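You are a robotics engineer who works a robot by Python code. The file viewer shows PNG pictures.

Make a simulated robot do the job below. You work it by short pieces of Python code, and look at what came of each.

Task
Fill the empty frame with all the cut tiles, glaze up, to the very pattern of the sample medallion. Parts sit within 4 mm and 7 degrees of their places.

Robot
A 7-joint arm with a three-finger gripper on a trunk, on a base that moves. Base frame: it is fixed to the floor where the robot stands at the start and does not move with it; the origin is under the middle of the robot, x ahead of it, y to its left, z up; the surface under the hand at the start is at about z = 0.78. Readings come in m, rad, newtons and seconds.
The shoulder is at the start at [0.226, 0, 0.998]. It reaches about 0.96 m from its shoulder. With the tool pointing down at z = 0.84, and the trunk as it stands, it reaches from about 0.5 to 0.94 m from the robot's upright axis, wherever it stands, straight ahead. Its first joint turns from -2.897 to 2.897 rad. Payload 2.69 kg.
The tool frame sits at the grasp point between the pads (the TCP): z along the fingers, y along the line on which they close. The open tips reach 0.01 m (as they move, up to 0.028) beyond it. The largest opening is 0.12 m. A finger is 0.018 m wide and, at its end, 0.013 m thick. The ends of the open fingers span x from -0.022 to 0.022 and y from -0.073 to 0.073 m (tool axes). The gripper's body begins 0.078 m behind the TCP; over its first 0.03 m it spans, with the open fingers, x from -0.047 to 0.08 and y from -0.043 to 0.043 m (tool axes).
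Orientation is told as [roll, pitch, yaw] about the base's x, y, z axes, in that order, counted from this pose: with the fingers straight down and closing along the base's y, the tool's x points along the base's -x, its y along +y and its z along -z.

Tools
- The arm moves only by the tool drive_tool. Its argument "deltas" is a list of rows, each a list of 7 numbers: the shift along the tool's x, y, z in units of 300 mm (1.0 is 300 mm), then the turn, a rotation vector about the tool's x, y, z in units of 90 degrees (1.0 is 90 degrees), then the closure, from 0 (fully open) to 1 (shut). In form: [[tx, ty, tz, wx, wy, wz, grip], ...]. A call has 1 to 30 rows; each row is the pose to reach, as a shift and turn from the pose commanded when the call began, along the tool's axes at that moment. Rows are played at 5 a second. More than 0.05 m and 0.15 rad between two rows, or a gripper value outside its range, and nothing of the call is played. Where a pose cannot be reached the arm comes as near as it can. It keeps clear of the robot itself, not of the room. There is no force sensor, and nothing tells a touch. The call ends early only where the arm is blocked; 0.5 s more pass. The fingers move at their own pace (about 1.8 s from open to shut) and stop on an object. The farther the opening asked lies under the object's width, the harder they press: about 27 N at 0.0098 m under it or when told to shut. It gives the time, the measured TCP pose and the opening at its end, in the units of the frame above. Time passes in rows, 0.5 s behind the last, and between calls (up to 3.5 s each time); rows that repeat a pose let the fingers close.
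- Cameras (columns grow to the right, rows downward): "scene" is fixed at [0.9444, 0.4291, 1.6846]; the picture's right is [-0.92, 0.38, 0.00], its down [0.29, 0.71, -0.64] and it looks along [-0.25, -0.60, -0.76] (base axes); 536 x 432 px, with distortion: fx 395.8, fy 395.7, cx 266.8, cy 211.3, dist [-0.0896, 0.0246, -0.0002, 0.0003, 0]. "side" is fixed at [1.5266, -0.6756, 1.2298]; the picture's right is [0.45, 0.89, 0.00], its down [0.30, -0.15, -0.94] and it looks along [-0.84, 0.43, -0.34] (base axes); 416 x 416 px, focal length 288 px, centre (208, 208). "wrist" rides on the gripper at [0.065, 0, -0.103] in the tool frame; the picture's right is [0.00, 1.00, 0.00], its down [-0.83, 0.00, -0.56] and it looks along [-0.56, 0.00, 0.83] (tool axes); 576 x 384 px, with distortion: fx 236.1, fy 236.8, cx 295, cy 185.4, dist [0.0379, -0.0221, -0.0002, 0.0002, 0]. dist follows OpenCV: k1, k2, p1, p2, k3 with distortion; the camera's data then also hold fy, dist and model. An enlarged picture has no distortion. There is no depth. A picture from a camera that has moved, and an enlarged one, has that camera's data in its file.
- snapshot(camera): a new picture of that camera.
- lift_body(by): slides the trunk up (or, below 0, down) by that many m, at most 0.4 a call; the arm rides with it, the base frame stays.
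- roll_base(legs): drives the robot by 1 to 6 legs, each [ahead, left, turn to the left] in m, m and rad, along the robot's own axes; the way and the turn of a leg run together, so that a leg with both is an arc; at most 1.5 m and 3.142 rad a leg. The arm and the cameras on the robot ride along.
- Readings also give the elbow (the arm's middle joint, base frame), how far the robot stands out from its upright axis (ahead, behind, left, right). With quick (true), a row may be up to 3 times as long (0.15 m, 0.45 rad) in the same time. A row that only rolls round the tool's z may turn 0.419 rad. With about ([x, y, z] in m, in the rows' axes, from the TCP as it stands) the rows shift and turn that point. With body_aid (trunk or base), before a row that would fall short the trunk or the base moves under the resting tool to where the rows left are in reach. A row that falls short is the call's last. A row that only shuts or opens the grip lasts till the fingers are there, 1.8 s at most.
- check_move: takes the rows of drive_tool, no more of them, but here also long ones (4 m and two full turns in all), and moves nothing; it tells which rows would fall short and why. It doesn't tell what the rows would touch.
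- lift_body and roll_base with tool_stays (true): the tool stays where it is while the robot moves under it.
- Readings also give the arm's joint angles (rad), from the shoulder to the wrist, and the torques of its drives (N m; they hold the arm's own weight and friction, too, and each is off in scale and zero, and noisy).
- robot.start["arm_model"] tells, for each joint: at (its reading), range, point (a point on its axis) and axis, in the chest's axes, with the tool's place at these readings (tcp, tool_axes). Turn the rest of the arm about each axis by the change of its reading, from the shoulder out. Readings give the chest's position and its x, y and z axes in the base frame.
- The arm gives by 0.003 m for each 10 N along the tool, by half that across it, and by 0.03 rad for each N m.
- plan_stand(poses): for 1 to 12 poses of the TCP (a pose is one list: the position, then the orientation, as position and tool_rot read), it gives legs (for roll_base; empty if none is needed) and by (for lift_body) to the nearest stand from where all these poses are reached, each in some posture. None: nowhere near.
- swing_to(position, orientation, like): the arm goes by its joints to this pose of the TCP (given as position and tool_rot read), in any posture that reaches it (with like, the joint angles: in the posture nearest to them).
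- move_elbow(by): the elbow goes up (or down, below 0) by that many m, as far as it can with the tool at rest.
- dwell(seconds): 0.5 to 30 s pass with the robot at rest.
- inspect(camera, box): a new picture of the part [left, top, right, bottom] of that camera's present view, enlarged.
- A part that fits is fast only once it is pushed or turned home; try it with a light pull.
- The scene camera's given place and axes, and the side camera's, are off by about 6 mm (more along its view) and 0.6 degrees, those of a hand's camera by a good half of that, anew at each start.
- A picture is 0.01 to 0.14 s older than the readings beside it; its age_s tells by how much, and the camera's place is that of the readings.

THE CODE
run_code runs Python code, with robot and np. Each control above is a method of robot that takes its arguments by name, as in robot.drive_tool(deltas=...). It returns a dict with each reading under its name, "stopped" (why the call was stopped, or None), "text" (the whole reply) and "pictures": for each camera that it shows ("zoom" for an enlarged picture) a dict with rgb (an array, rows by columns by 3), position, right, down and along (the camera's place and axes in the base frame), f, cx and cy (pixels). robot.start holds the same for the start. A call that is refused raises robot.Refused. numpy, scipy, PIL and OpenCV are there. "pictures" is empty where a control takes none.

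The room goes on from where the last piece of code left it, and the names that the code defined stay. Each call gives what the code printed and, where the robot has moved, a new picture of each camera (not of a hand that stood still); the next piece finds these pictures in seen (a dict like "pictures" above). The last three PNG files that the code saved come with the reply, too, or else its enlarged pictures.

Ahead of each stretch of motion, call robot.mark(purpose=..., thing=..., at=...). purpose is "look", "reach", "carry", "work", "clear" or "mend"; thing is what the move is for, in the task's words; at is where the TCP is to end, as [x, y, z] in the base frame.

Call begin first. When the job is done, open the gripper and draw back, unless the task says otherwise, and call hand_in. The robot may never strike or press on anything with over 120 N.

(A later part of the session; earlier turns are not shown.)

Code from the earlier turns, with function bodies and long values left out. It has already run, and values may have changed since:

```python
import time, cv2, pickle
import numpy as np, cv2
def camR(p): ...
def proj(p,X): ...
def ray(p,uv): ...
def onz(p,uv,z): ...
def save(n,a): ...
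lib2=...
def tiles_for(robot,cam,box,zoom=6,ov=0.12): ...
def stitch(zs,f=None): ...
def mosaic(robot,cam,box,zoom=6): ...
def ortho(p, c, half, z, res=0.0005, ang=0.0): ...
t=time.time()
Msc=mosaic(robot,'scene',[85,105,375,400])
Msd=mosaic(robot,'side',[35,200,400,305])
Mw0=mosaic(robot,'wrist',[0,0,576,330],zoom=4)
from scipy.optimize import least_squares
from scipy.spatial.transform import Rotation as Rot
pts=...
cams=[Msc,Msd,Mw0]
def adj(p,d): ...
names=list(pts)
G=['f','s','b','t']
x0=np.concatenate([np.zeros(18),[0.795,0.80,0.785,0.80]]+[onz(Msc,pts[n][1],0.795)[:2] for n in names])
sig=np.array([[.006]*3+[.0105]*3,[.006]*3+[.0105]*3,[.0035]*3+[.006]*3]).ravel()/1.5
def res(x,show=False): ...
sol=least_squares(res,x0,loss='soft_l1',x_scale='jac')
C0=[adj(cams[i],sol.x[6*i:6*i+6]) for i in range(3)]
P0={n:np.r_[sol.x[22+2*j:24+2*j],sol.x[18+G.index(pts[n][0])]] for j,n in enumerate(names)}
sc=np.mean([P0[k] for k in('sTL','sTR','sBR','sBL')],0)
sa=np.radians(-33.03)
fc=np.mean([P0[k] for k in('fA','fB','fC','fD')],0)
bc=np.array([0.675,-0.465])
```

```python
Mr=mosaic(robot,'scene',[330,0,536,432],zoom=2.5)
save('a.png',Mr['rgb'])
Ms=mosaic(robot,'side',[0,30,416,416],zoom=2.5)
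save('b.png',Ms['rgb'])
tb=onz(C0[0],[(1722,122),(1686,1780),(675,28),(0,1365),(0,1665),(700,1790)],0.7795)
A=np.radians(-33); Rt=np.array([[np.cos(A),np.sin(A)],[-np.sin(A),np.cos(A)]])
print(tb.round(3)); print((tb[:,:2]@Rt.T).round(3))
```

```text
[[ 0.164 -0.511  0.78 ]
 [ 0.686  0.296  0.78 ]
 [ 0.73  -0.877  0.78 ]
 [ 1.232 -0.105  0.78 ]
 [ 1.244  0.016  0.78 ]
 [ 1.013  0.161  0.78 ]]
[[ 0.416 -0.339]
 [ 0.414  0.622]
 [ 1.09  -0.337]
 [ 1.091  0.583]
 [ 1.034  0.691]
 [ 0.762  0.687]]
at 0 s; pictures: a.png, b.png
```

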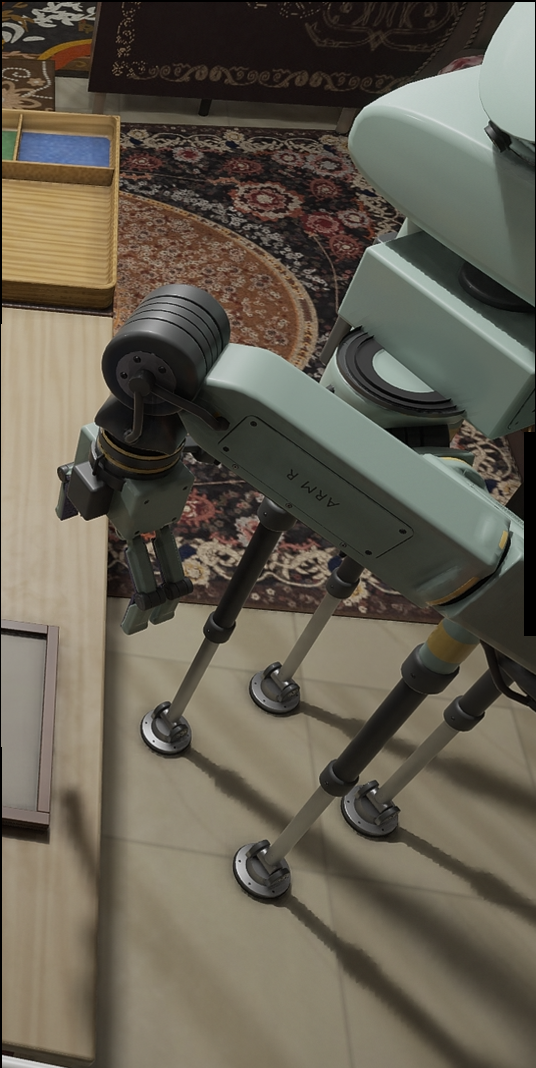

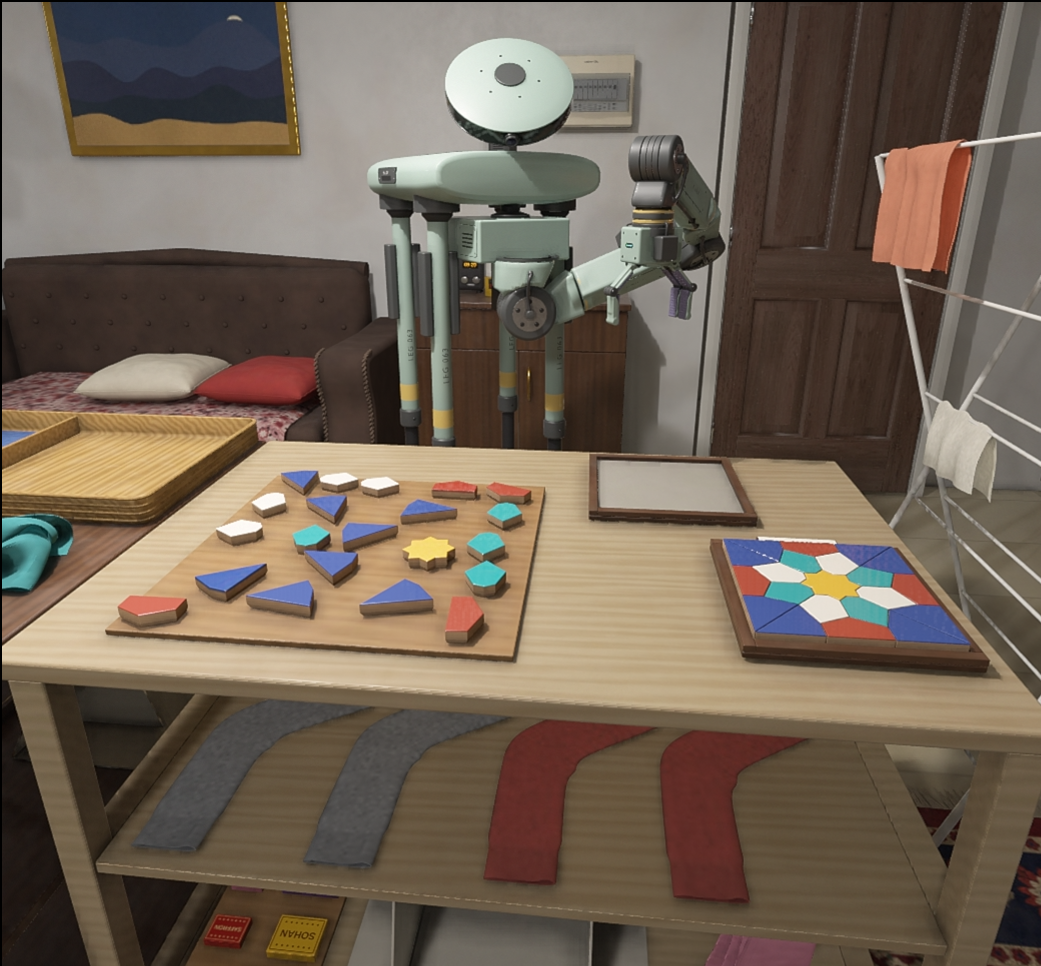

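```python
Mr_=adj(Mr,sol.x[:6])
print('feet',onz(Mr_,[(166,730),(274,690),(262,872),(370,810)],0.015).round(3))
lib3=r'''
def R2(a): return np.array([[np.cos(a),-np.sin(a)],[np.sin(a),np.cos(a)]])
def pol(r,d): return np.array([r*np.cos(np.radians(d)),r*np.sin(np.radians(d))])
def centroid(P):
    Q=np.roll(P,-1,0); c=P[:,0]*Q[:,1]-Q[:,0]*P[:,1]; return ((P+Q)*c[:,None]).sum(0)/(3*c.sum())
def area(P):
    Q=np.roll(P,-1,0); return (P[:,0]*Q[:,1]-Q[:,0]*P[:,1]).sum()/2
def inset(P,g):
    e=np.roll(P,-1,0)-P; e/=np.linalg.norm(e,axis=1)[:,None]; n=np.stack([e[:,1],-e[:,0]],1); m=np.roll(n,1,0)
    return P-g*(n+m)/(1+(n*m).sum(1))[:,None]
def cells(H,r1,r2,r3):
    ri=r1*np.cos(np.pi/4)/np.cos(np.pi/8); T=pol(r3,22.5)
    star=np.array([pol(r1 if i%2==0 else ri,22.5*i) for i in range(16)])
    petal=np.array([pol(ri,22.5),pol(r1,0),pol(r2,0),T,pol(r2,45),pol(r1,45)])
    red=np.array([[H,-T[1]],[H,T[1]],T,[r2,0],[T[0],-T[1]]])
    bl=np.array([[H,H],pol(r2,45),T,[H,T[1]]])
    br=(bl*[1,-1])[::-1]
    return dict(star=star,petal=petal,red=red,bL=bl,bR=br)
def shapes(prm):
    C=cells(*prm[:4]); return {k:inset(v,prm[4])-CEN[k] for k,v in C.items()}
PRM0=np.array([0.1048,0.0339,0.0665,0.0879,0.0005])
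CEN={k:centroid(v) for k,v in cells(*PRM0[:4]).items()}
SLOTS={'star':('star',0.0,'yellow')}
for i in range(8): SLOTS['p%d'%i]=('petal',np.pi/4*i,'teal' if i%2==0 else 'white')
for i in range(4):
    SLOTS['r%d'%i]=('red',np.pi/2*i,'red'); SLOTS['L%d'%i]=('bL',np.pi/2*i,'blue'); SLOTS['R%d'%i]=('bR',np.pi/2*i,'blue')
def place(P,q): return P@R2(q[2]).T+np.asarray(q[:2])
def slotpose(s,F):
    k,a,_=SLOTS[s]; return np.r_[R2(F[2]+a)@CEN[k]+F[:2],F[2]+a]
def fitrigid(P,Q):
    p,q=P.mean(0),Q.mean(0); a,b=P-p,Q-q
    th=np.arctan2((a[:,0]*b[:,1]-a[:,1]*b[:,0]).sum(),(a*b).sum()); t=q-R2(th)@p
    return np.r_[t,th],np.sqrt(((place(P,np.r_[t,th])-Q)**2).sum(1).mean())
def z3(P,z): return np.c_[P,np.full(len(P),z)]
def drawpoly(img,p,X,col=(255,255,0),closed=True,off=(0,0),s=1):
    uv=(proj(p,X)-off)*s+(s-1)/2
    cv2.polylines(img,[np.round(uv*16).astype(np.int32)],closed,col,1,cv2.LINE_AA,4)
'''
open('lib3.py','w').write(lib3); exec(lib3)
SH=shapes(PRM0); print({k:round(area(v)*1e6) for k,v in SH.items()})
def o2w(px,c,half,res,ang):
    n=int(2*half/res); px=np.asarray(px,float); a=-(px[:,1]-(n-1)/2)*res; b=-(px[:,0]-(n-1)/2)*res
    return np.stack([a,b],1)@R2(ang).T+c[:2]
raw={
'Ra':[(263,106),(208,110),(179,196),(222,274),(276,270)],'Rb':[(1008,184),(1173,183),(1173,126),(1091,89),(1009,126)],
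'Rc':[(125,1034),(274,1103),(298,1054),(238,984),(148,984)],'Rd':[(336,1004),(335,1061),(415,1099),(499,1064),(500,1009)],
'Ta':[(198,332),(167,346),(145,424),(212,482),(267,409),(230,342)],'Tb':[(230,522),(169,591),(200,661),(232,674),(264,659),(292,587)],
'Tc':[(199,763),(140,831),(170,900),(202,913),(234,898),(262,826)],'Td':[(802,520),(770,535),(754,614),(823,670),(874,595),(835,526)],
'Wa':[(1144,606),(1068,558),(1001,598),(994,631),(1012,661),(1089,679)],'Wb':[(1056,764),(995,833),(1034,905),(1067,915),(1099,897),(1121,826)],
'Wc':[(635,1047),(700,1108),(776,1080),(788,1048),(775,1017),(703,985)],'Wd':[(806,1075),(873,1135),(947,1102),(959,1069),(945,1039),(870,1013)],
'Ba':[(521,204),(329,252),(384,323),(433,351)],'Bb':[(851,215),(655,182),(677,268),(710,316)],'Bc':[(1047,299),(975,247),(918,233),(875,399)],
'Bd':[(649,347),(618,431),(617,488),(791,488)],'Be':[(688,554),(548,694),(719,694),(720,636)],'Bf':[(557,770),(374,845),(531,912),(554,858)],
'Bg':[(785,741),(798,915),(855,909),(936,870)],'Bh':[(987,970),(993,1143),(1050,1140),(1132,1105)]}
TILES={}
for n,px in raw.items():
    Q=o2w(px,bc,0.25,0.0004,np.radians(-33))
    if area(Q)<0: Q=Q[::-1]
    best=[]
    for k,P in SH.items():
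        if len(P)==len(Q):
            for s in range(len(P)):
                q,e=fitrigid(P,np.roll(Q,s,0)); best.append((e,k,q))
    best.sort(key=lambda a:a[0]); e,k,q=best[0]; TILES[n]=dict(kind=k,q=q,col={'R':'red','T':'teal','W':'white','B':'blue'}[n[0]])
    print(n,k,q.round(4),round(e*1e3,2),round(best[1][0]*1e3,2))
Q=o2w([(393,459),(339,491),(324,555),(356,609),(418,624),(472,590),(487,528),(455,474)],bc,0.25,0.0004,np.radians(-33))
q,e=fitrigid(SH['star'][::2],Q); print(q,e); TILES['S']=dict(kind='star',q=q,col='yellow')
```

```text
feet [[ 0.112 -0.148  0.015]
 [-0.139 -0.137  0.015]
 [ 0.115  0.152  0.015]
 [-0.139  0.137  0.015]]
{'star': 2582, 'petal': 1818, 'red': 1989, 'bL': 2108, 'bR': 2108}
Ra red [ 0.9058 -0.4281 -2.0642] 0.52 15.7
Rb red [ 0.7343 -0.7259  2.5669] 0.34 15.6
Rc red [ 0.6265 -0.2383  2.1312] 0.47 15.53
Rd red [ 0.5794 -0.304  -0.6011] 0.41 15.54
Ta petal [ 0.8411 -0.3725  2.2743] 0.56 9.87
Tb petal [ 0.7681 -0.3377 -0.9474] 0.6 9.93
Tc petal [ 0.6943 -0.2755 -0.9425] 0.73 9.71
Td petal [ 0.6459 -0.5354  2.3203] 0.65 10.01
Wa petal [ 0.5807 -0.6135 -2.3732] 0.47 9.94
Wb petal [ 0.5064 -0.5637 -0.8897] 0.87 9.48
Wc petal [ 0.5131 -0.4037  0.5884] 0.46 10.16
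Wd petal [ 0.4675 -0.4554  0.6367] 0.45 10.04
Ba bL [ 0.8369 -0.4749 -2.684 ] 0.37 8.03
Bb bL [ 0.7804 -0.5861 -3.0994] 0.21 7.75
Bc bL [ 0.7108 -0.643   0.7394] 0.36 7.95
Bd bL [ 0.7244 -0.5246  2.5685] 0.24 7.92
Be bR [ 0.6611 -0.4707  2.565 ] 0.44 7.91
Bf bR [ 0.631  -0.3728  2.1661] 0.51 7.87
Bg bR [ 0.5537 -0.4895  1.0734] 0.27 7.73
Bh bR [ 0.4332 -0.5056  1.0308] 0.26 7.8
[ 0.75063811 -0.40966894 -0.42280152] 0.0003414177195005703
at 0 s; pictures: none, as the robot has not moved
```

```python
lib4=r'''
from scipy.ndimage import map_coordinates, gaussian_filter1d
def samp(img,uv):
    uv=np.asarray(uv,np.float32); sh=uv.shape[:-1]; u=uv.reshape(sh[0],-1,2) if len(sh)>1 else uv[None]
    return cv2.remap(img,np.ascontiguousarray(u[...,0]),np.ascontiguousarray(u[...,1]),cv2.INTER_LINEAR).reshape(*sh,-1)
def fimg(p):
    if 'F' not in p: p['F']=cv2.GaussianBlur(p['rgb'].astype(np.float32),(0,0),0.8)
    return p['F']
def colscore(c,col):
    R,G,B=c[...,0],c[...,1],c[...,2]
    if col=='blue': return B-R
    if col=='teal': return (G+B)/2-R
    if col=='red': return R-1.35*G+0.35*B
    if col=='yellow': return (R+G)/2-0.6*B
    if col=='white': return B
    if col=='lum': return c.mean(-1)
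def edgepts(p,X,col,rng=5,step=0.003,marg=0.0025,edges=None,minc=18,mask=None):
    """X: (n,3) polygon, ccw from above. gives rows (edge index, t, u, v, strength)"""
    F=fimg(p); H,W=F.shape[:2]; out=[]; n=len(X); s=np.arange(-rng-3,rng+3.01,0.25)
    cen=proj(p,X.mean(0))
    for i in (range(n) if edges is None else edges):
        a,b=X[i],X[(i+1)%n]; L=np.linalg.norm(b-a); m=max(2,int((L-2*marg)/step)+1)
        t=np.linspace(marg/L,1-marg/L,m); P=a+t[:,None]*(b-a); uv=proj(p,P)
        d=proj(p,P+(b-a)*1e-3)-uv; d/=np.linalg.norm(d,axis=1)[:,None]; nn=np.stack([-d[:,1],d[:,0]],1)
        o=np.cross(b-a,[0,0,1.])/L
        if ((proj(p,P+o*1e-4)-uv)*nn).sum(1).mean()<0: nn=-nn
        g=uv[:,None,None,:]+s[None,:,None,None]*nn[:,None,None,:]+np.array([-2,-1,0,1,2.])[None,None,:,None]*d[:,None,None,:]
        ok=(g[...,0].min((1,2))>1)&(g[...,0].max((1,2))<W-2)&(g[...,1].min((1,2))>1)&(g[...,1].max((1,2))<H-2)
        c=samp(F,g); ok&=c.sum(-1).min((1,2))>0.5
        if mask is not None: ok&=~mask(P,uv)
        v=colscore(c.mean(2),col); gr=-gaussian_filter1d(v,3,axis=1,order=1,mode='nearest')*4
        for j in np.where(ok)[0]:
            k=12+np.argmax(gr[j,12:-12]); 
            if k<=12 or k>=len(s)-13: continue
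            con=v[j,k-10]-v[j,k+10]
            if con<minc: continue
            y0,y1,y2=gr[j,k-1:k+2]; dd=0.5*(y0-y2)/(y0-2*y1+y2-1e-9)
            q=uv[j]+(s[k]+0.25*dd)*nn[j]; out.append((i,t[j],q[0],q[1],con))
    return np.array(out).reshape(-1,5)
def eres(p,X,E):
    if len(E)==0: return np.zeros(0)
    i=E[:,0].astype(int); a=X[i]; b=X[(i+1)%len(X)]; P=a+E[:,1:2]*(b-a)
    uv=proj(p,P); d=proj(p,P+(b-a)*1e-3)-uv; d/=np.linalg.norm(d,axis=1)[:,None]
    r=E[:,2:4]-uv; return d[:,0]*r[:,1]-d[:,1]*r[:,0]
def adj(p,d):
    q=dict(p); R=Rot.from_rotvec(d[3:]).as_matrix()
    q['position']=np.asarray(p['position'])+d[:3]
    for k in('right','down','along'): q[k]=R@np.asarray(p[k])
    return q
def crop(p,X,pad=30,s=2,polys=(),pts=None):
    uv=proj(p,X); H,W=p['rgb'].shape[:2]
    l,t=np.maximum(uv.min(0)-pad,0).astype(int); r,b=np.minimum(uv.max(0)+pad,[W,H]).astype(int)
    im=cv2.resize(p['rgb'][t:b,l:r],None,fx=s,fy=s,interpolation=cv2.INTER_CUBIC)
    for Y in polys: drawpoly(im,p,Y,(0,255,0),True,np.array([l,t]),s)
    if pts is not None:
        for q in pts: cv2.circle(im,tuple(np.round(((q-[l,t])*s+(s-1)/2)*16).astype(int).tolist()),16,(255,0,255),-1,cv2.LINE_AA,4)
    return im
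'''
open('lib4.py','w').write(lib4); exec(lib4)
for p in cams: fimg(p)
TN=list(TILES); SN=list(SLOTS)
x=np.concatenate([sol.x[:18],[0.8018,0.8037],PRM0,[sc[0],sc[1],sa]]+[TILES[n]['q'] for n in TN])
def model(x):
    cs=[adj(cams[i],x[6*i:6*i+6]) for i in range(3)]
    prm=x[20:25]; C=cells(*prm[:4]); sh={k:inset(v,prm[4])-CEN[k] for k,v in C.items()}
    O=[(z3(place(sh[TILES[n]['kind']],x[28+3*j:31+3*j]),x[18]),TILES[n]['col']) for j,n in enumerate(TN)]
    O+=[(z3(place(sh[SLOTS[s][0]],slotpose(s,x[25:28])),x[19]),SLOTS[s][2]) for s in SN]
    return cs,O
wvis=['Rc','Rd','Tc','S','Bf']
for it in range(3):
    cs,O=model(x); obs=[]
    for ci in range(3):
        for oi,(X,col) in enumerate(O):
            if ci==2 and oi<21 and TN[oi] not in wvis: continue
            if oi>=21 and ci==1: continue
            E=edgepts(cs[ci],X,col,rng=5 if it==0 and oi<21 else 3)
            if ci==2: E=E[E[:,3]<1225]
            if len(E): obs.append((ci,oi,E))
    def rs(x):
        cs,O=model(x)
        return np.concatenate([x[:18]/sig*3]+[eres(cs[ci],O[oi][0],E)/0.5 for ci,oi,E in obs])
    s1=least_squares(rs,x,loss='soft_l1',x_scale='jac',max_nfev=12); x=s1.x
    print(it,len(s1.fun),np.median(np.abs(s1.fun))*0.5,x[18:28].round(5))
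print(x[:18].reshape(3,6).round(4))
cs,O=model(x)
for ci in range(3):
    print(ci,[ (TN[oi] if oi<21 else SN[oi-21],round(np.median(eres(cs[ci],O[oi][0],E)),2)) for c,oi,E in obs if c==ci])
allX=np.vstack([o[0] for o in O[:21]])
save('a.png',crop(cs[0],allX,s=2,polys=[o[0] for o in O[:21]]))
```

```text
0 4211 0.22068000776691013 [ 8.00750e-01  8.02570e-01  1.05250e-01  3.39600e-02  6.62000e-02
  8.81100e-02  5.40000e-04  1.04485e+00 -3.17400e-02 -5.75960e-01]
1 4344 0.23849232071506882 [ 8.00730e-01  8.02360e-01  1.05300e-01  3.39600e-02  6.61700e-02
  8.81100e-02  5.50000e-04  1.04493e+00 -3.19200e-02 -5.76100e-01]
2 4344 0.2381911399001841 [ 8.0072e-01  8.0235e-01  1.0530e-01  3.3960e-02  6.6170e-02  8.8100e-02
  5.5000e-04  1.0449e+00 -3.1940e-02 -5.7610e-01]
[[-0.005   0.0006  0.0022 -0.0023 -0.024  -0.0033]
 [ 0.      0.0006  0.0005 -0.0012 -0.0036 -0.001 ]
 [ 0.0005 -0.0004 -0.0007  0.0014  0.0061 -0.0004]]
0 [('Ra', np.float64(-0.09)), ('Rb', np.float64(0.02)), ('Rc', np.float64(0.4)), ('Rd', np.float64(-0.02)), ('Ta', np.float64(0.22)), ('Tb', np.float64(0.12)), ('Tc', np.float64(0.16)), ('Td', np.float64(0.1)), ('Wa', np.float64(0.14)), ('Wb', np.float64(0.02)), ('Wc', np.float64(0.0)), ('Wd', np.float64(-0.0)), ('Ba', np.float64(0.03)), ('Bb', np.float64(-0.13)), ('Bc', np.float64(0.01)), ('Bd', np.float64(0.05)), ('Be', np.float64(-0.05)), ('Bf', np.float64(0.07)), ('Bg', np.float64(0.04)), ('Bh', np.float64(-0.02)), ('S', np.float64(-0.01)), ('star', np.float64(0.02)), ('p0', np.float64(0.01)), ('p1', np.float64(-0.29)), ('p2', np.float64(-0.16)), ('p3', np.float64(-0.38)), ('p4', np.float64(0.03)), ('p5', np.float64(-0.32)), ('p6', np.float64(0.17)), ('p7', np.float64(-0.24)), ('r0', np.float64(-0.16)), ('L0', np.float64(-0.75)), ('R0', np.float64(-0.69)),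 ('r1', np.float64(-0.22)), ('L1', np.float64(-0.28)), ('R1', np.float64(-0.32)), ('r2', np.float64(0.37)), ('L2', np.float64(-0.22)), ('R2', np.float64(0.02)), ('r3', np.float64(-0.34)), ('L3', np.float64(-0.41)), ('R3', np.float64(-0.33))]
1 [('Ra', np.float64(-0.3)), ('Rb', np.float64(0.21)), ('Rc', np.float64(0.21)), ('Rd', np.float64(0.15)), ('Ta', np.float64(0.14)), ('Tb', np.float64(0.13)), ('Tc', np.float64(0.26)), ('Td', np.float64(0.1)), ('Wa', np.float64(0.41)), ('Wb', np.float64(0.28)), ('Wc', np.float64(0.42)), ('Wd', np.float64(0.43)), ('Ba', np.float64(0.36)), ('Bb', np.float64(0.38)), ('Bc', np.float64(0.46)), ('Bd', np.float64(0.21)), ('Be', np.float64(0.28)), ('Bf', np.float64(0.13)), ('Bg', np.float64(0.26)), ('Bh', np.float64(0.25)), ('S', np.float64(0.13))]
2 [('Rc', np.float64(0.18)), ('Rd', np.float64(-0.16)), ('Tc', np.float64(-0.06)), ('Bf', np.float64(0.03)), ('S', np.float64(0.11)), ('star', np.float64(-0.23)), ('p0', np.float64(0.51)), ('p1', np.float64(-0.25)), ('p2', np.float64(0.01)), ('p3', np.float64(-0.21)), ('p4', np.float64(0.13)), ('p5', np.float64(-0.2)), ('p6', np.float64(0.01)), ('p7', np.float64(-0.18)), ('R0', np.float64(-0.3)), ('r1', np.float64(0.69)), ('L1', np.float64(0.05)), ('r2', np.float64(0.19)), ('L2', np.float64(-0.61)), ('R2', np.float64(0.24)), ('r3', np.float64(0.01)), ('L3', np.float64(-0.17)), ('R3', np.float64(-0.34))]
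at 0 s; pictures: a.png
```

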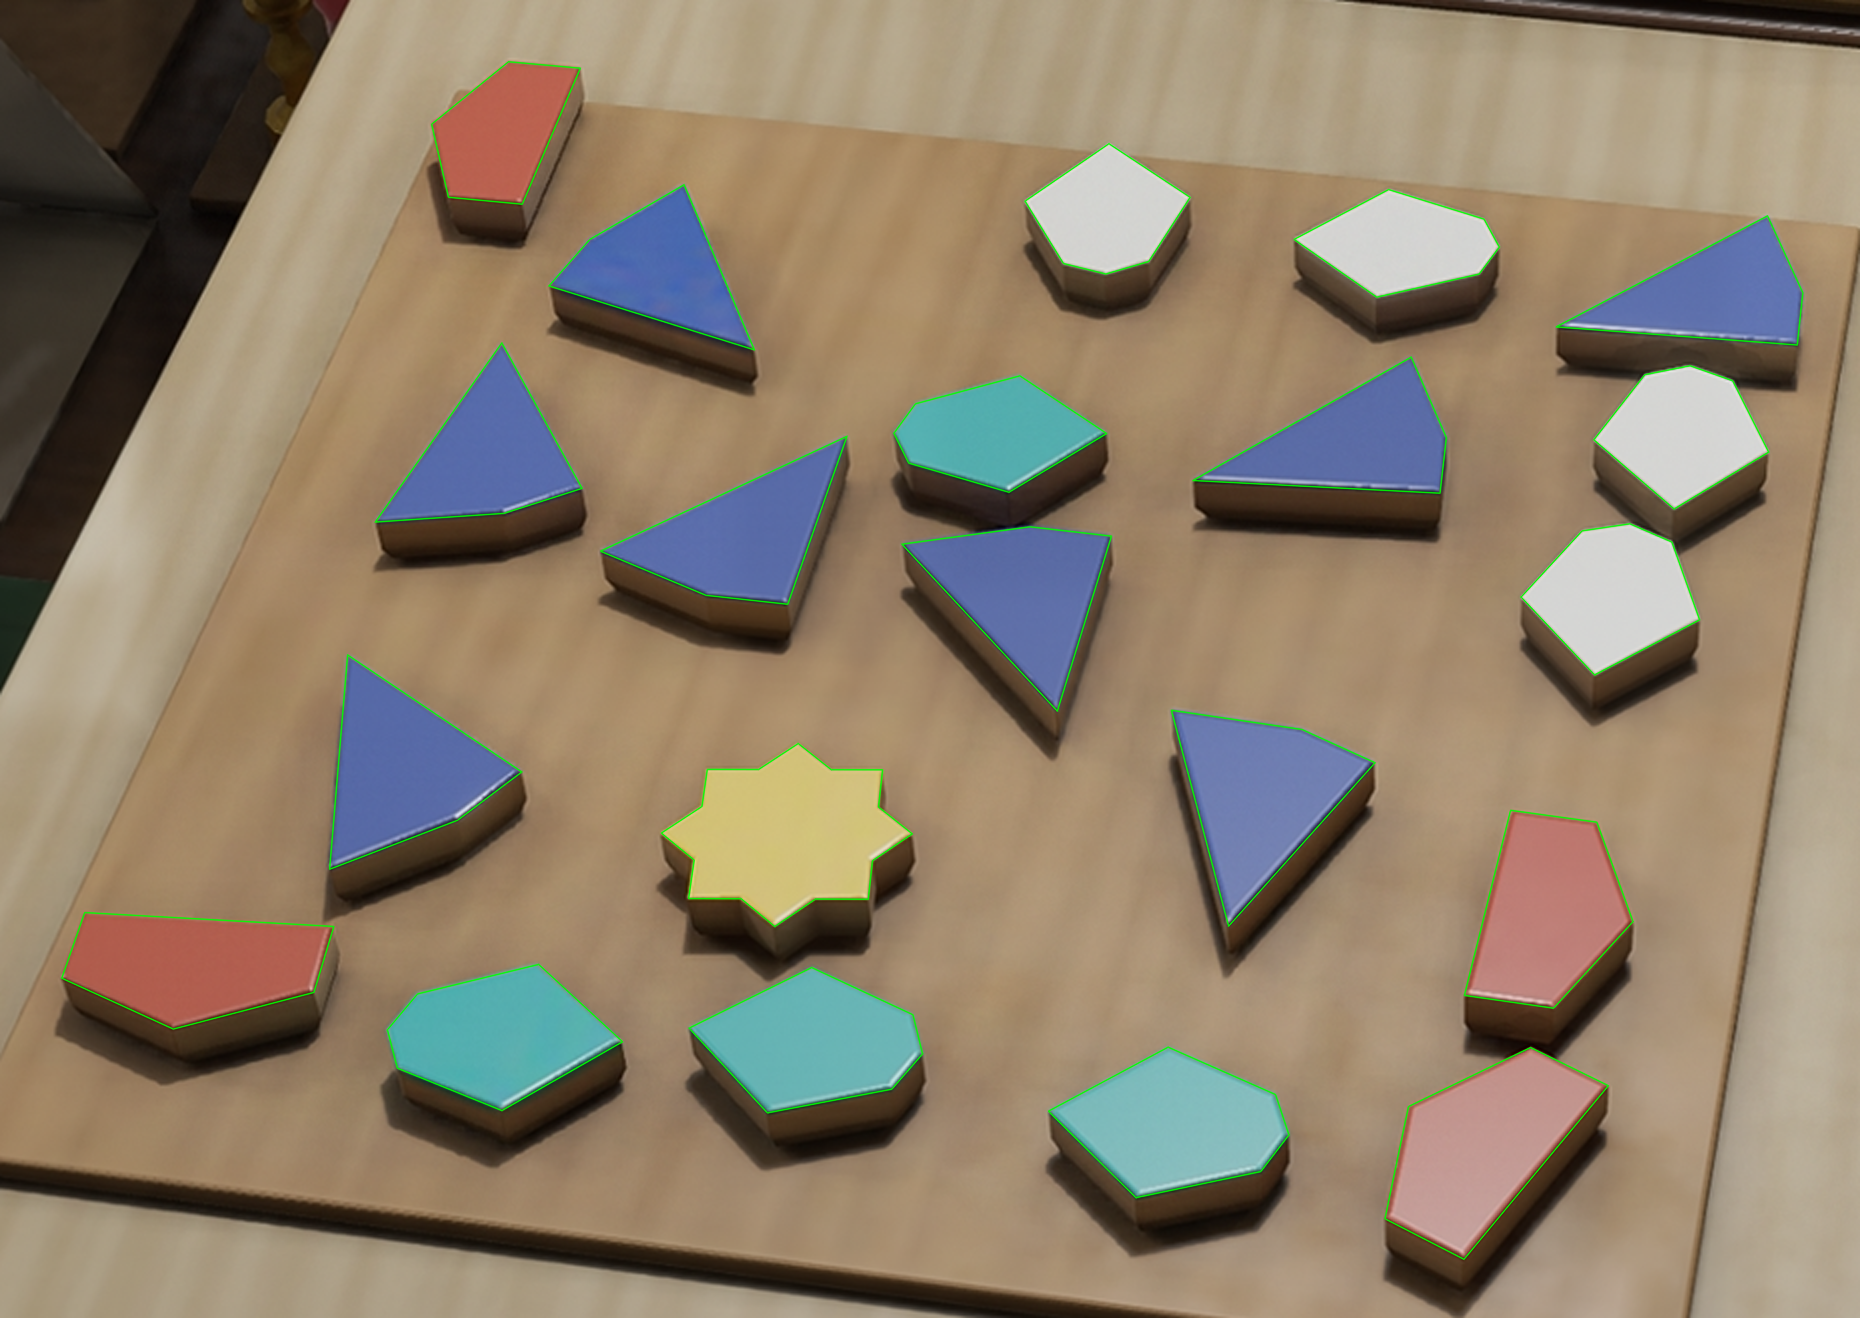

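```python
PRM=x[20:25].copy(); C=cells(*PRM[:4]); SH={k:inset(v,PRM[4])-CEN[k] for k,v in C.items()}
for j,n in enumerate(TN): TILES[n]['q']=x[28+3*j:31+3*j].copy()
DC=x[:18].reshape(3,6).copy(); ZT=x[18]; ZS=x[19]; XS=x.copy()
ims=[]
for n in['Ba','Ra','Rb']:
    X=z3(place(SH[TILES[n]['kind']],TILES[n]['q']),ZT)
    im=crop(cs[1],np.vstack([X,X-[0,0,0.016]]),pad=12,s=5,polys=[X-[0,0,0.016]] if n=='Rb' else []); ims.append(im)
def hcat(ims):
    H=max(i.shape[0] for i in ims); return np.hstack([np.pad(i,((0,H-i.shape[0]),(0,4),(0,0))) for i in ims])
def vcat(ims):
    W=max(i.shape[1] for i in ims); return np.vstack([np.pad(i,((0,4),(0,W-i.shape[1]),(0,0))) for i in ims])
save('a.png',vcat([ims[0],hcat(ims[1:])]))
g1=robot.inspect(camera='side',box=[225,90,294,159])['pictures']['zoom']
g2=robot.inspect(camera='scene',box=[335,180,424,265])['pictures']['zoom']
save('b.png',hcat([cv2.resize(g['rgb'],None,fx=2,fy=2,interpolation=cv2.INTER_CUBIC) for g in(g1,g2)]))
```

```text
at 0 s; pictures: a.png, b.png
```

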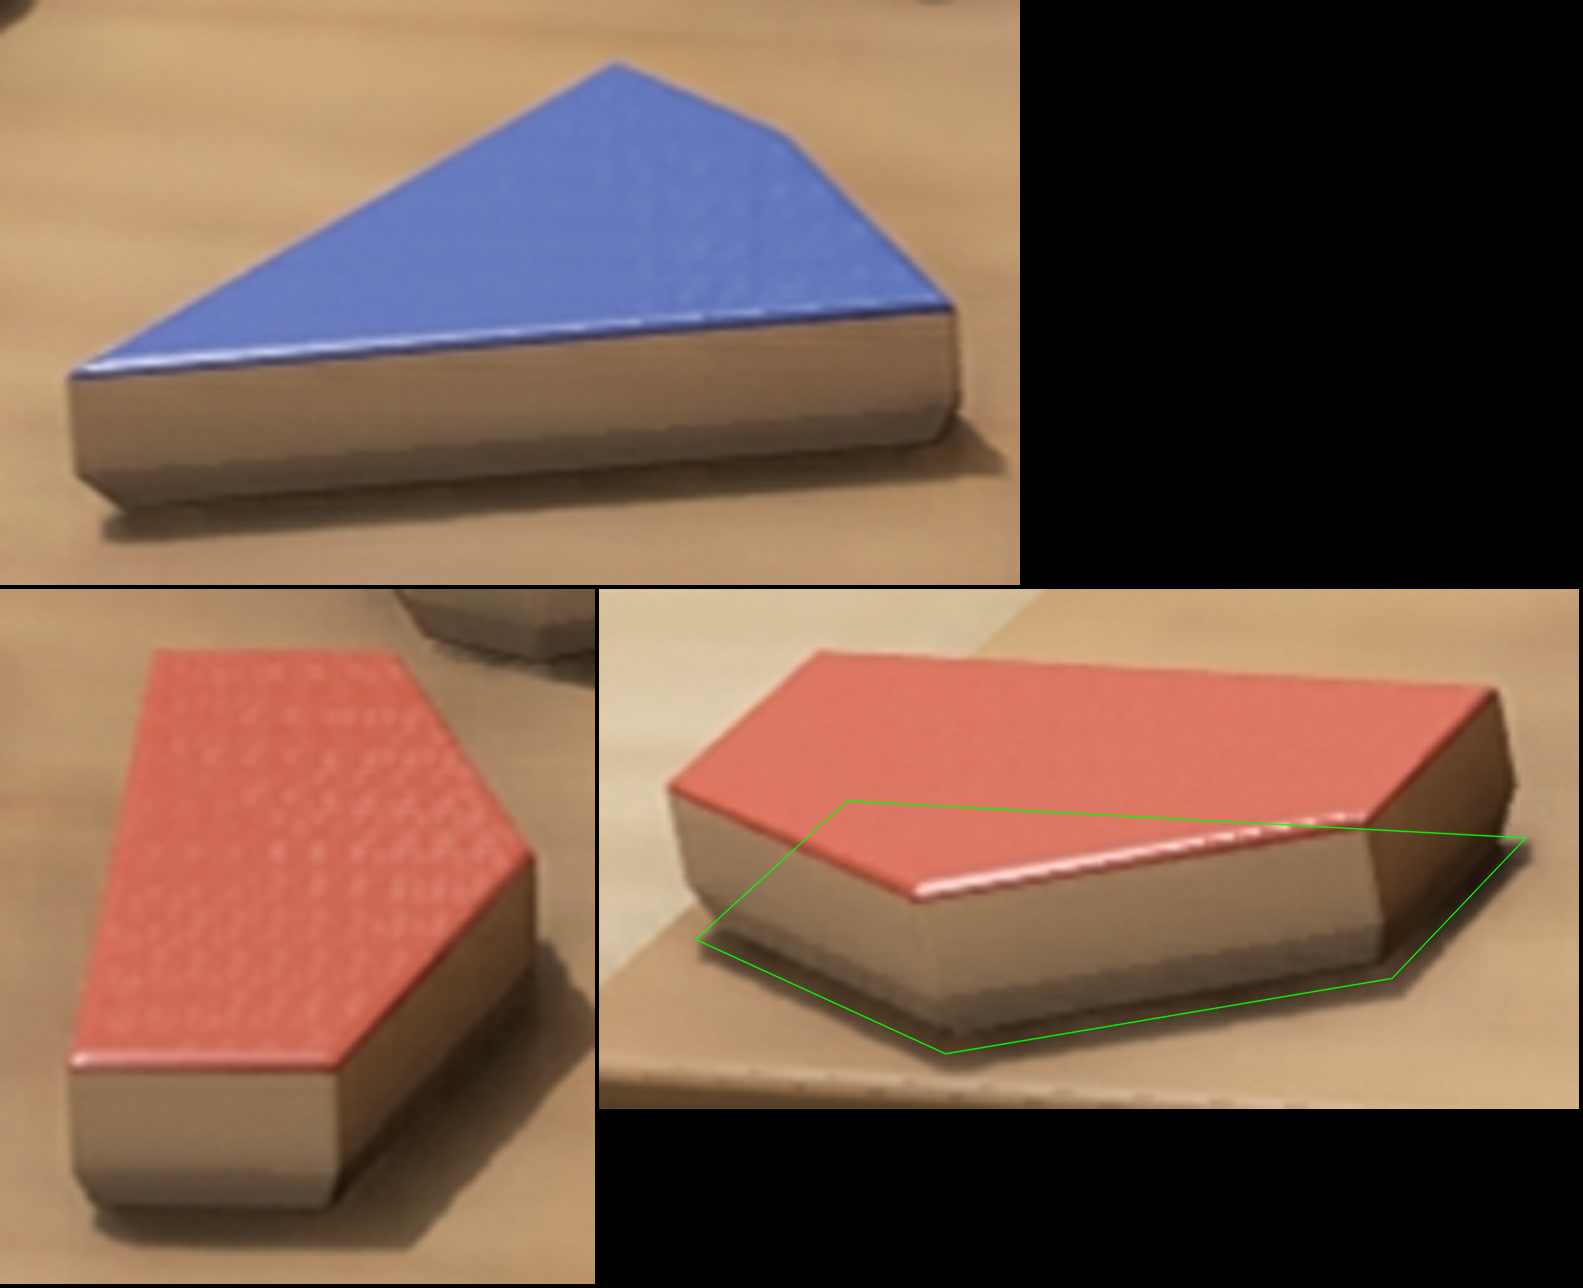

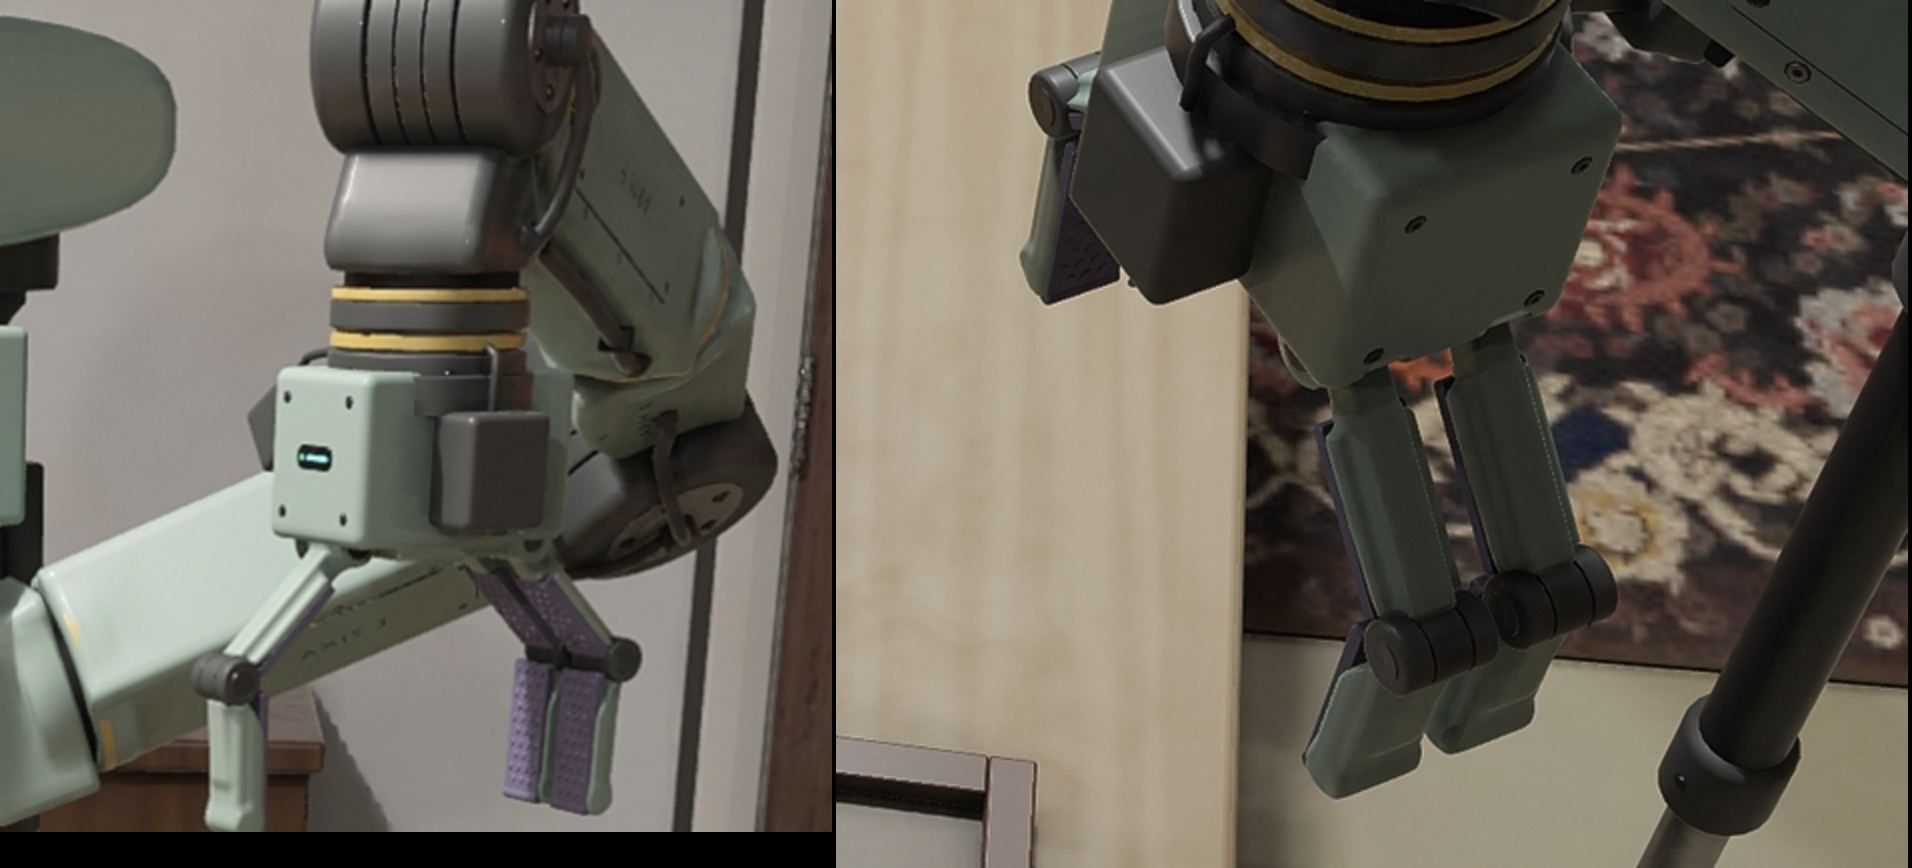

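```python
lib5=r'''
def mkgrasp(P,e,v,off=0.0):
    a,b=P[e],P[(e+1)%len(P)]; d=(b-a)/np.linalg.norm(b-a); n=np.array([d[1],-d[0]])
    w=(a-P[v])@n; c=P[v]+n*w/2+d*off
    return dict(c=c,psi=np.arctan2(n[1],n[0])-np.pi/2,w=w)
def mkG(SH):
    G={'petal':{'s1':mkgrasp(SH['petal'],1,4,0.0012),'s2':mkgrasp(SH['petal'],4,2,-0.0012)},
       'red':{'long':mkgrasp(SH['red'],0,3)},
       'bL':{'diag':mkgrasp(SH['bL'],0,3,-0.001),'rim':mkgrasp(SH['bL'],3,1,0.002)},
       'bR':{'diag':mkgrasp(SH['bR'],2,0,0.001),'rim':mkgrasp(SH['bR'],3,2,-0.002)},'star':{}}
    S=SH['star']; ro=np.linalg.norm(S[0])*np.cos(np.pi/8); ri=np.linalg.norm(S[1])+0.009*np.tan(np.pi/8)
    for i in range(8):
        n=pol(1,22.5+45*i); G['star'][str(i)]=dict(c=n*(ro-ri)/2,psi=np.radians(22.5+45*i-90),w=ro+ri)
    return G
def gpose(q,g): return np.r_[R2(q[2])@g['c']+q[:2],q[2]+g['psi']]
def fingers(gp,w,th=0.013):
    # local axes: a = -tool x, b = tool y
    h=w/2; rect=lambda a0,a1,b0,b1: place(np.array([[a0,b0],[a1,b0],[a1,b1],[a0,b1]]),gp)
    return [rect(-.009,.009,-h-th,-h),rect(-.022,-.004,h,h+th),rect(.004,.022,h,h+th)]
def dense(P,st=0.001):
    return np.vstack([np.linspace(P[i],P[(i+1)%len(P)],max(2,int(np.linalg.norm(P[i]-P[(i+1)%len(P)])/st))) for i in range(len(P))])
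def pdist(A,B):
    Bf=(B*1000).astype(np.float32); Af=(A*1000).astype(np.float32)
    d1=min(-cv2.pointPolygonTest(Bf,(float(p[0]),float(p[1])),True) for p in dense(A)*1000)
    d2=min(-cv2.pointPolygonTest(Af,(float(p[0]),float(p[1])),True) for p in B*1000)
    return min(d1,d2)/1000
def wrap(a): return (a+np.pi)%(2*np.pi)-np.pi
'''
open('lib5.py','w').write(lib5); exec(lib5)
GR=mkG(SH)
for k in GR:
    for g,v in GR[k].items(): print(k,g,v['c'].round(4),round(np.degrees(v['psi']),1),round(v['w'],4))
poly=lambda n: place(SH[TILES[n]['kind']],TILES[n]['q'])
BLK={}
for n in TN:
    for gn,g in GR[TILES[n]['kind']].items():
        gp=gpose(TILES[n]['q'],g); F=fingers(gp,g['w']+0.012)
        cl={m:min(pdist(f,poly(m)) for f in F) for m in TN if m!=n and np.linalg.norm(TILES[m]['q'][:2]-gp[:2])<0.14}
        BLK[n,gn]=cl
        print(n,gn,round(np.degrees(wrap(gp[2]))),{m:round(c*1e3,1) for m,c in cl.items() if c<0.006})
```

```text
petal s1 [-0.0029  0.0022] -180.0 0.0456
petal s2 [-0.0005 -0.0036] 45.0 0.0456
red long [-0.0033  0.    ] -90.0 0.038
bL diag [ 0.003  -0.0077] 45.0 0.0493
bL rim [-0.0087 -0.0111] -90.0 0.057
bR diag [0.003  0.0077] -225.0 0.0493
bR rim [-0.0087  0.0111] -90.0 0.057
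star 0 [0.0007 0.0003] -67.5 0.0598
star 1 [0.0003 0.0007] -22.5 0.0598
star 2 [-0.0003  0.0007] 22.5 0.0598
star 3 [-0.0007  0.0003] 67.5 0.0598
star 4 [-0.0007 -0.0003] 112.5 0.0598
star 5 [-0.0003 -0.0007] 157.5 0.0598
star 6 [ 0.0003 -0.0007] 202.5 0.0598
star 7 [ 0.0007 -0.0003] 247.5 0.0598
Ra long 152 {'Ba': 5.6}
Rb long 58 {}
Rc long 33 {}
Rd long -125 {}
Ta s1 -50 {}
Ta s2 175 {}
Tb s1 126 {'S': 5.4}
Tb s2 -9 {'S': -2.5}
Tc s1 126 {}
Tc s2 -9 {}
Td s1 -47 {'Be': -2.9}
Td s2 178 {'Be': -4.9}
Wa s1 45 {}
Wa s2 -90 {}
Wb s1 130 {}
Wb s2 -5 {}
Wc s1 -147 {}
Wc s2 78 {'Wd': 5.3}
Wd s1 -143 {'Bh': 3.3}
Wd s2 82 {'Bh': 2.7}
Ba diag -109 {}
Ba rim 116 {'Ra': 0.4}
Bb diag -133 {'Bd': 5.5}
Bb rim 92 {}
Bc diag 87 {}
Bc rim -48 {}
Bd diag -168 {}
Bd rim 57 {}
Be diag -78 {}
Be rim 57 {}
Bf diag -101 {}
Bf rim 34 {}
Bg diag -163 {}
Bg rim -28 {}
Bh diag -166 {}
Bh rim -31 {'Wd': -6.4}
S 0 -92 {}
S 1 -47 {'Tb': -0.1}
S 2 -2 {'Tb': -1.7}
S 3 43 {}
S 4 88 {}
S 5 133 {}
S 6 178 {'Tb': -0.2}
S 7 -137 {}
at 0 s; pictures: none, as the robot has not moved
```

```python
lib6=r'''
RD=np.diag([-1.,1,-1])
def Rtool(rpy): return Rot.from_euler('xyz',rpy).as_matrix()@RD
def T4(R,p):
    T=np.eye(4); T[:3,:3]=R; T[:3,3]=p; return T
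def Tdown(x,y,z,psi): return T4(Rtool([0,0,psi]),[x,y,z])
def Tread(r): return T4(Rtool(r['tool_rot']),r['position'])
def yawof(T): return np.arctan2(-T[0,1],T[1,1])
def row(T0,T,g):
    D=np.linalg.inv(T0)@T
    return list(map(float,np.r_[D[:3,3]/0.3,Rot.from_matrix(D[:3,:3]).as_rotvec()/(np.pi/2),g]))
def fk(q,AM):
    T=np.eye(4); pts=[]
    for i in range(7):
        a=np.array(AM['axis'][i]); a=a/np.linalg.norm(a); p=np.array(AM['point'][i]); R=Rot.from_rotvec(a*(q[i]-AM['at'][i])).as_matrix()
        pts.append(T[:3,:3]@p+T[:3,3]); T=T@T4(R,p-R@p)
    return T@T4(np.array(AM['tool_axes']).T,AM['tcp']),np.array(pts)
'''
open('lib6.py','w').write(lib6); exec(lib6)
AM=robot.start['arm_model']; T0=Tread(robot.start)
FR=np.array([0.6982,0.0002,np.radians(-32.26)])
def relpose(stand,x,y,z,psi):
    p=R2(-stand[2])@(np.array([x,y])-stand[:2]); return Tdown(p[0],p[1],z,psi-stand[2])
uv2w=lambda u,v: R2(np.radians(-33))@[u,v]
r=robot.plan_stand(poses=[[*TILES[n]['q'][:2],0.825,0,0,0.0] for n in('Rb','Ra','Rd','Bh','Rc')]+[[*place(np.array([[a,b]])*0.085,FR)[0],0.825,0,0,0.] for a in(-1,1) for b in(-1,1)])
print(r)
st=np.r_[uv2w(0.15,-0.03),np.radians(-15)]
seq=[(*TILES['Rd']['q'][:2],0.86,0.3),(*TILES['Rd']['q'][:2],0.825,0.3),(*FR[:2],0.86,0.3),(*TILES['Rb']['q'][:2],0.86,1.0),(*TILES['Rb']['q'][:2],0.825,1.0),(*TILES['Ra']['q'][:2],0.86,2.0)]
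r=robot.check_move(deltas=[row(T0,relpose(st,*s),0) for s in seq]); print(r)
```

```text
{'stopped': None, 'text': 'legs: [[0.15, -0.15, 0.0], [0.0, 0.0, -0.262]]\nby: -0.1', 'legs': [[0.15, -0.15, 0.0], [0.0, 0.0, -0.262]], 'by': -0.1, 'pictures': {}}
{'stopped': None, 'text': 'every row is in reach', 'every row is in reach': '', 'pictures': {}}
at 0 s; pictures: scene, wrist, side
```

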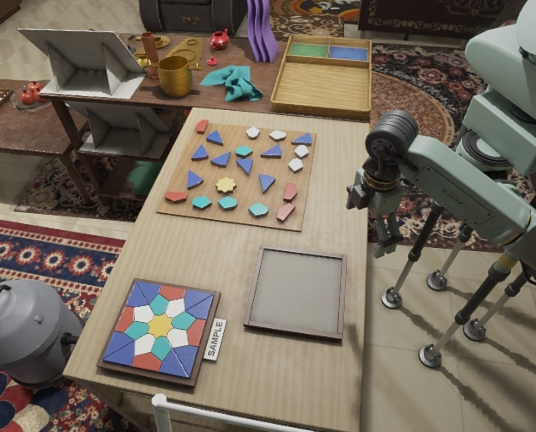

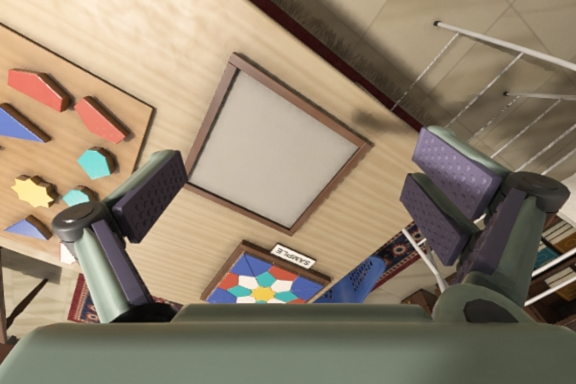

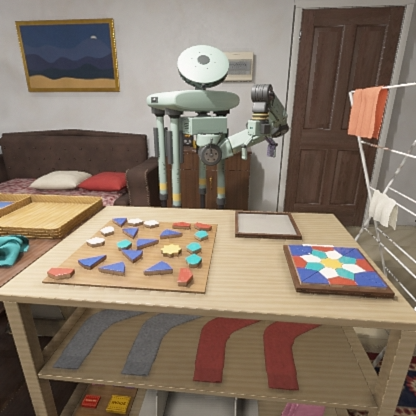

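```python
fcs=[place(np.array([[a,b]])*0.088,FR)[0] for a,b in((-1,-1),(-1,1),(1,1),(1,-1))]
def tour(st,psi,z=0.82):
    seq=[(*TILES['Rd']['q'][:2],0.87,psi/2),(*TILES['Rd']['q'][:2],z,psi)]+[(*c,z,psi) for c in fcs]+[(*TILES[n]['q'][:2],zz,psi) for n,zz in(('Ra',.87),('Rb',.87),('Bh',z),('Rd',z))]+[(*fcs[0],.87,psi)]
    return robot.check_move(deltas=[row(T0,relpose(st,*s),0) for s in seq])['text']
for u,v,h in[(0.16,-0.03,-15),(0.16,-0.08,-5),(0.16,-0.12,0),(0.16,-0.15,5),(0.15,-0.06,-10),(0.17,-0.1,-10)]:
    st=np.r_[uv2w(u,v),np.radians(h)]; sh=st[:2]+pol(0.226,h)
    print((u,v,h),st.round(3),'legu',round((Rt@(st[:2]+R2(st[2])@[0.12,-0.15]))[0],3),[round(np.linalg.norm(p-sh),3) for p in [TILES[n]['q'][:2] for n in('Ra','Rb','Rd','Bh')]+fcs],[round(np.degrees(np.arctan2(*(p-sh)[::-1]))-h) for p in fcs])
    print('   ',tour(st,1.5))
```

```text
(0.16, -0.03, -15) [ 0.118 -0.112 -0.262] legu 0.32 [np.float64(0.625), np.float64(0.683), np.float64(0.277), np.float64(0.349), np.float64(0.28), np.float64(0.444), np.float64(0.523), np.float64(0.393)] [46, 56, 37, 22]
    would fall short: row 3, 4, 11 (row 3: joint 4 at its end (1 is at the shoulder); short by 0.254 m and 0.0 rad; another posture of the arm reaches the last pose; with body_aid the robot looks for a place from which the rows are in reach)
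(0.16, -0.08, -5) [ 0.091 -0.154 -0.087] legu 0.336 [np.float64(0.642), np.float64(0.693), np.float64(0.293), np.float64(0.352), np.float64(0.299), np.float64(0.462), np.float64(0.543), np.float64(0.413)] [34, 45, 27, 12]
    would fall short: row 3 (row 3: joint 4 at its end (1 is at the shoulder); short by 0.187 m and 0.0 rad; another posture of the arm reaches the last pose; with body_aid the robot looks for a place from which the rows are in reach)
(0.16, -0.12, 0) [ 0.069 -0.188  0.   ] legu 0.342 [np.float64(0.656), np.float64(0.695), np.float64(0.307), np.float64(0.347), np.float64(0.324), np.float64(0.487), np.float64(0.567), np.float64(0.436)] [30, 39, 22, 9]
    every row is in reach
(0.16, -0.15, 5) [ 0.052 -0.213  0.087] legu 0.347 [np.float64(0.67), np.float64(0.701), np.float64(0.321), np.float64(0.349), np.float64(0.342), np.float64(0.504), np.float64(0.585), np.float64(0.454)] [24, 34, 17, 4]
    every row is in reach
(0.15, -0.06, -10) [ 0.093 -0.132 -0.175] legu 0.319 [np.float64(0.643), np.float64(0.695), np.float64(0.295), np.float64(0.355), np.float64(0.298), np.float64(0.46), np.float64(0.542), np.float64(0.413)] [39, 50, 32, 17]
    would fall short: row 3 (row 3: joint 4 at its end (1 is at the shoulder); short by 0.185 m and 0.0 rad; another posture of the arm reaches the last pose; with body_aid the robot looks for a place from which the rows are in reach)
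(0.17, -0.1, -10) [ 0.088 -0.176 -0.175] legu 0.339 [np.float64(0.632), np.float64(0.663), np.float64(0.282), np.float64(0.315), np.float64(0.326), np.float64(0.493), np.float64(0.564), np.float64(0.426)] [45, 53, 36, 23]
    every row is in reach
at 0 s; pictures: scene, wrist, side
```

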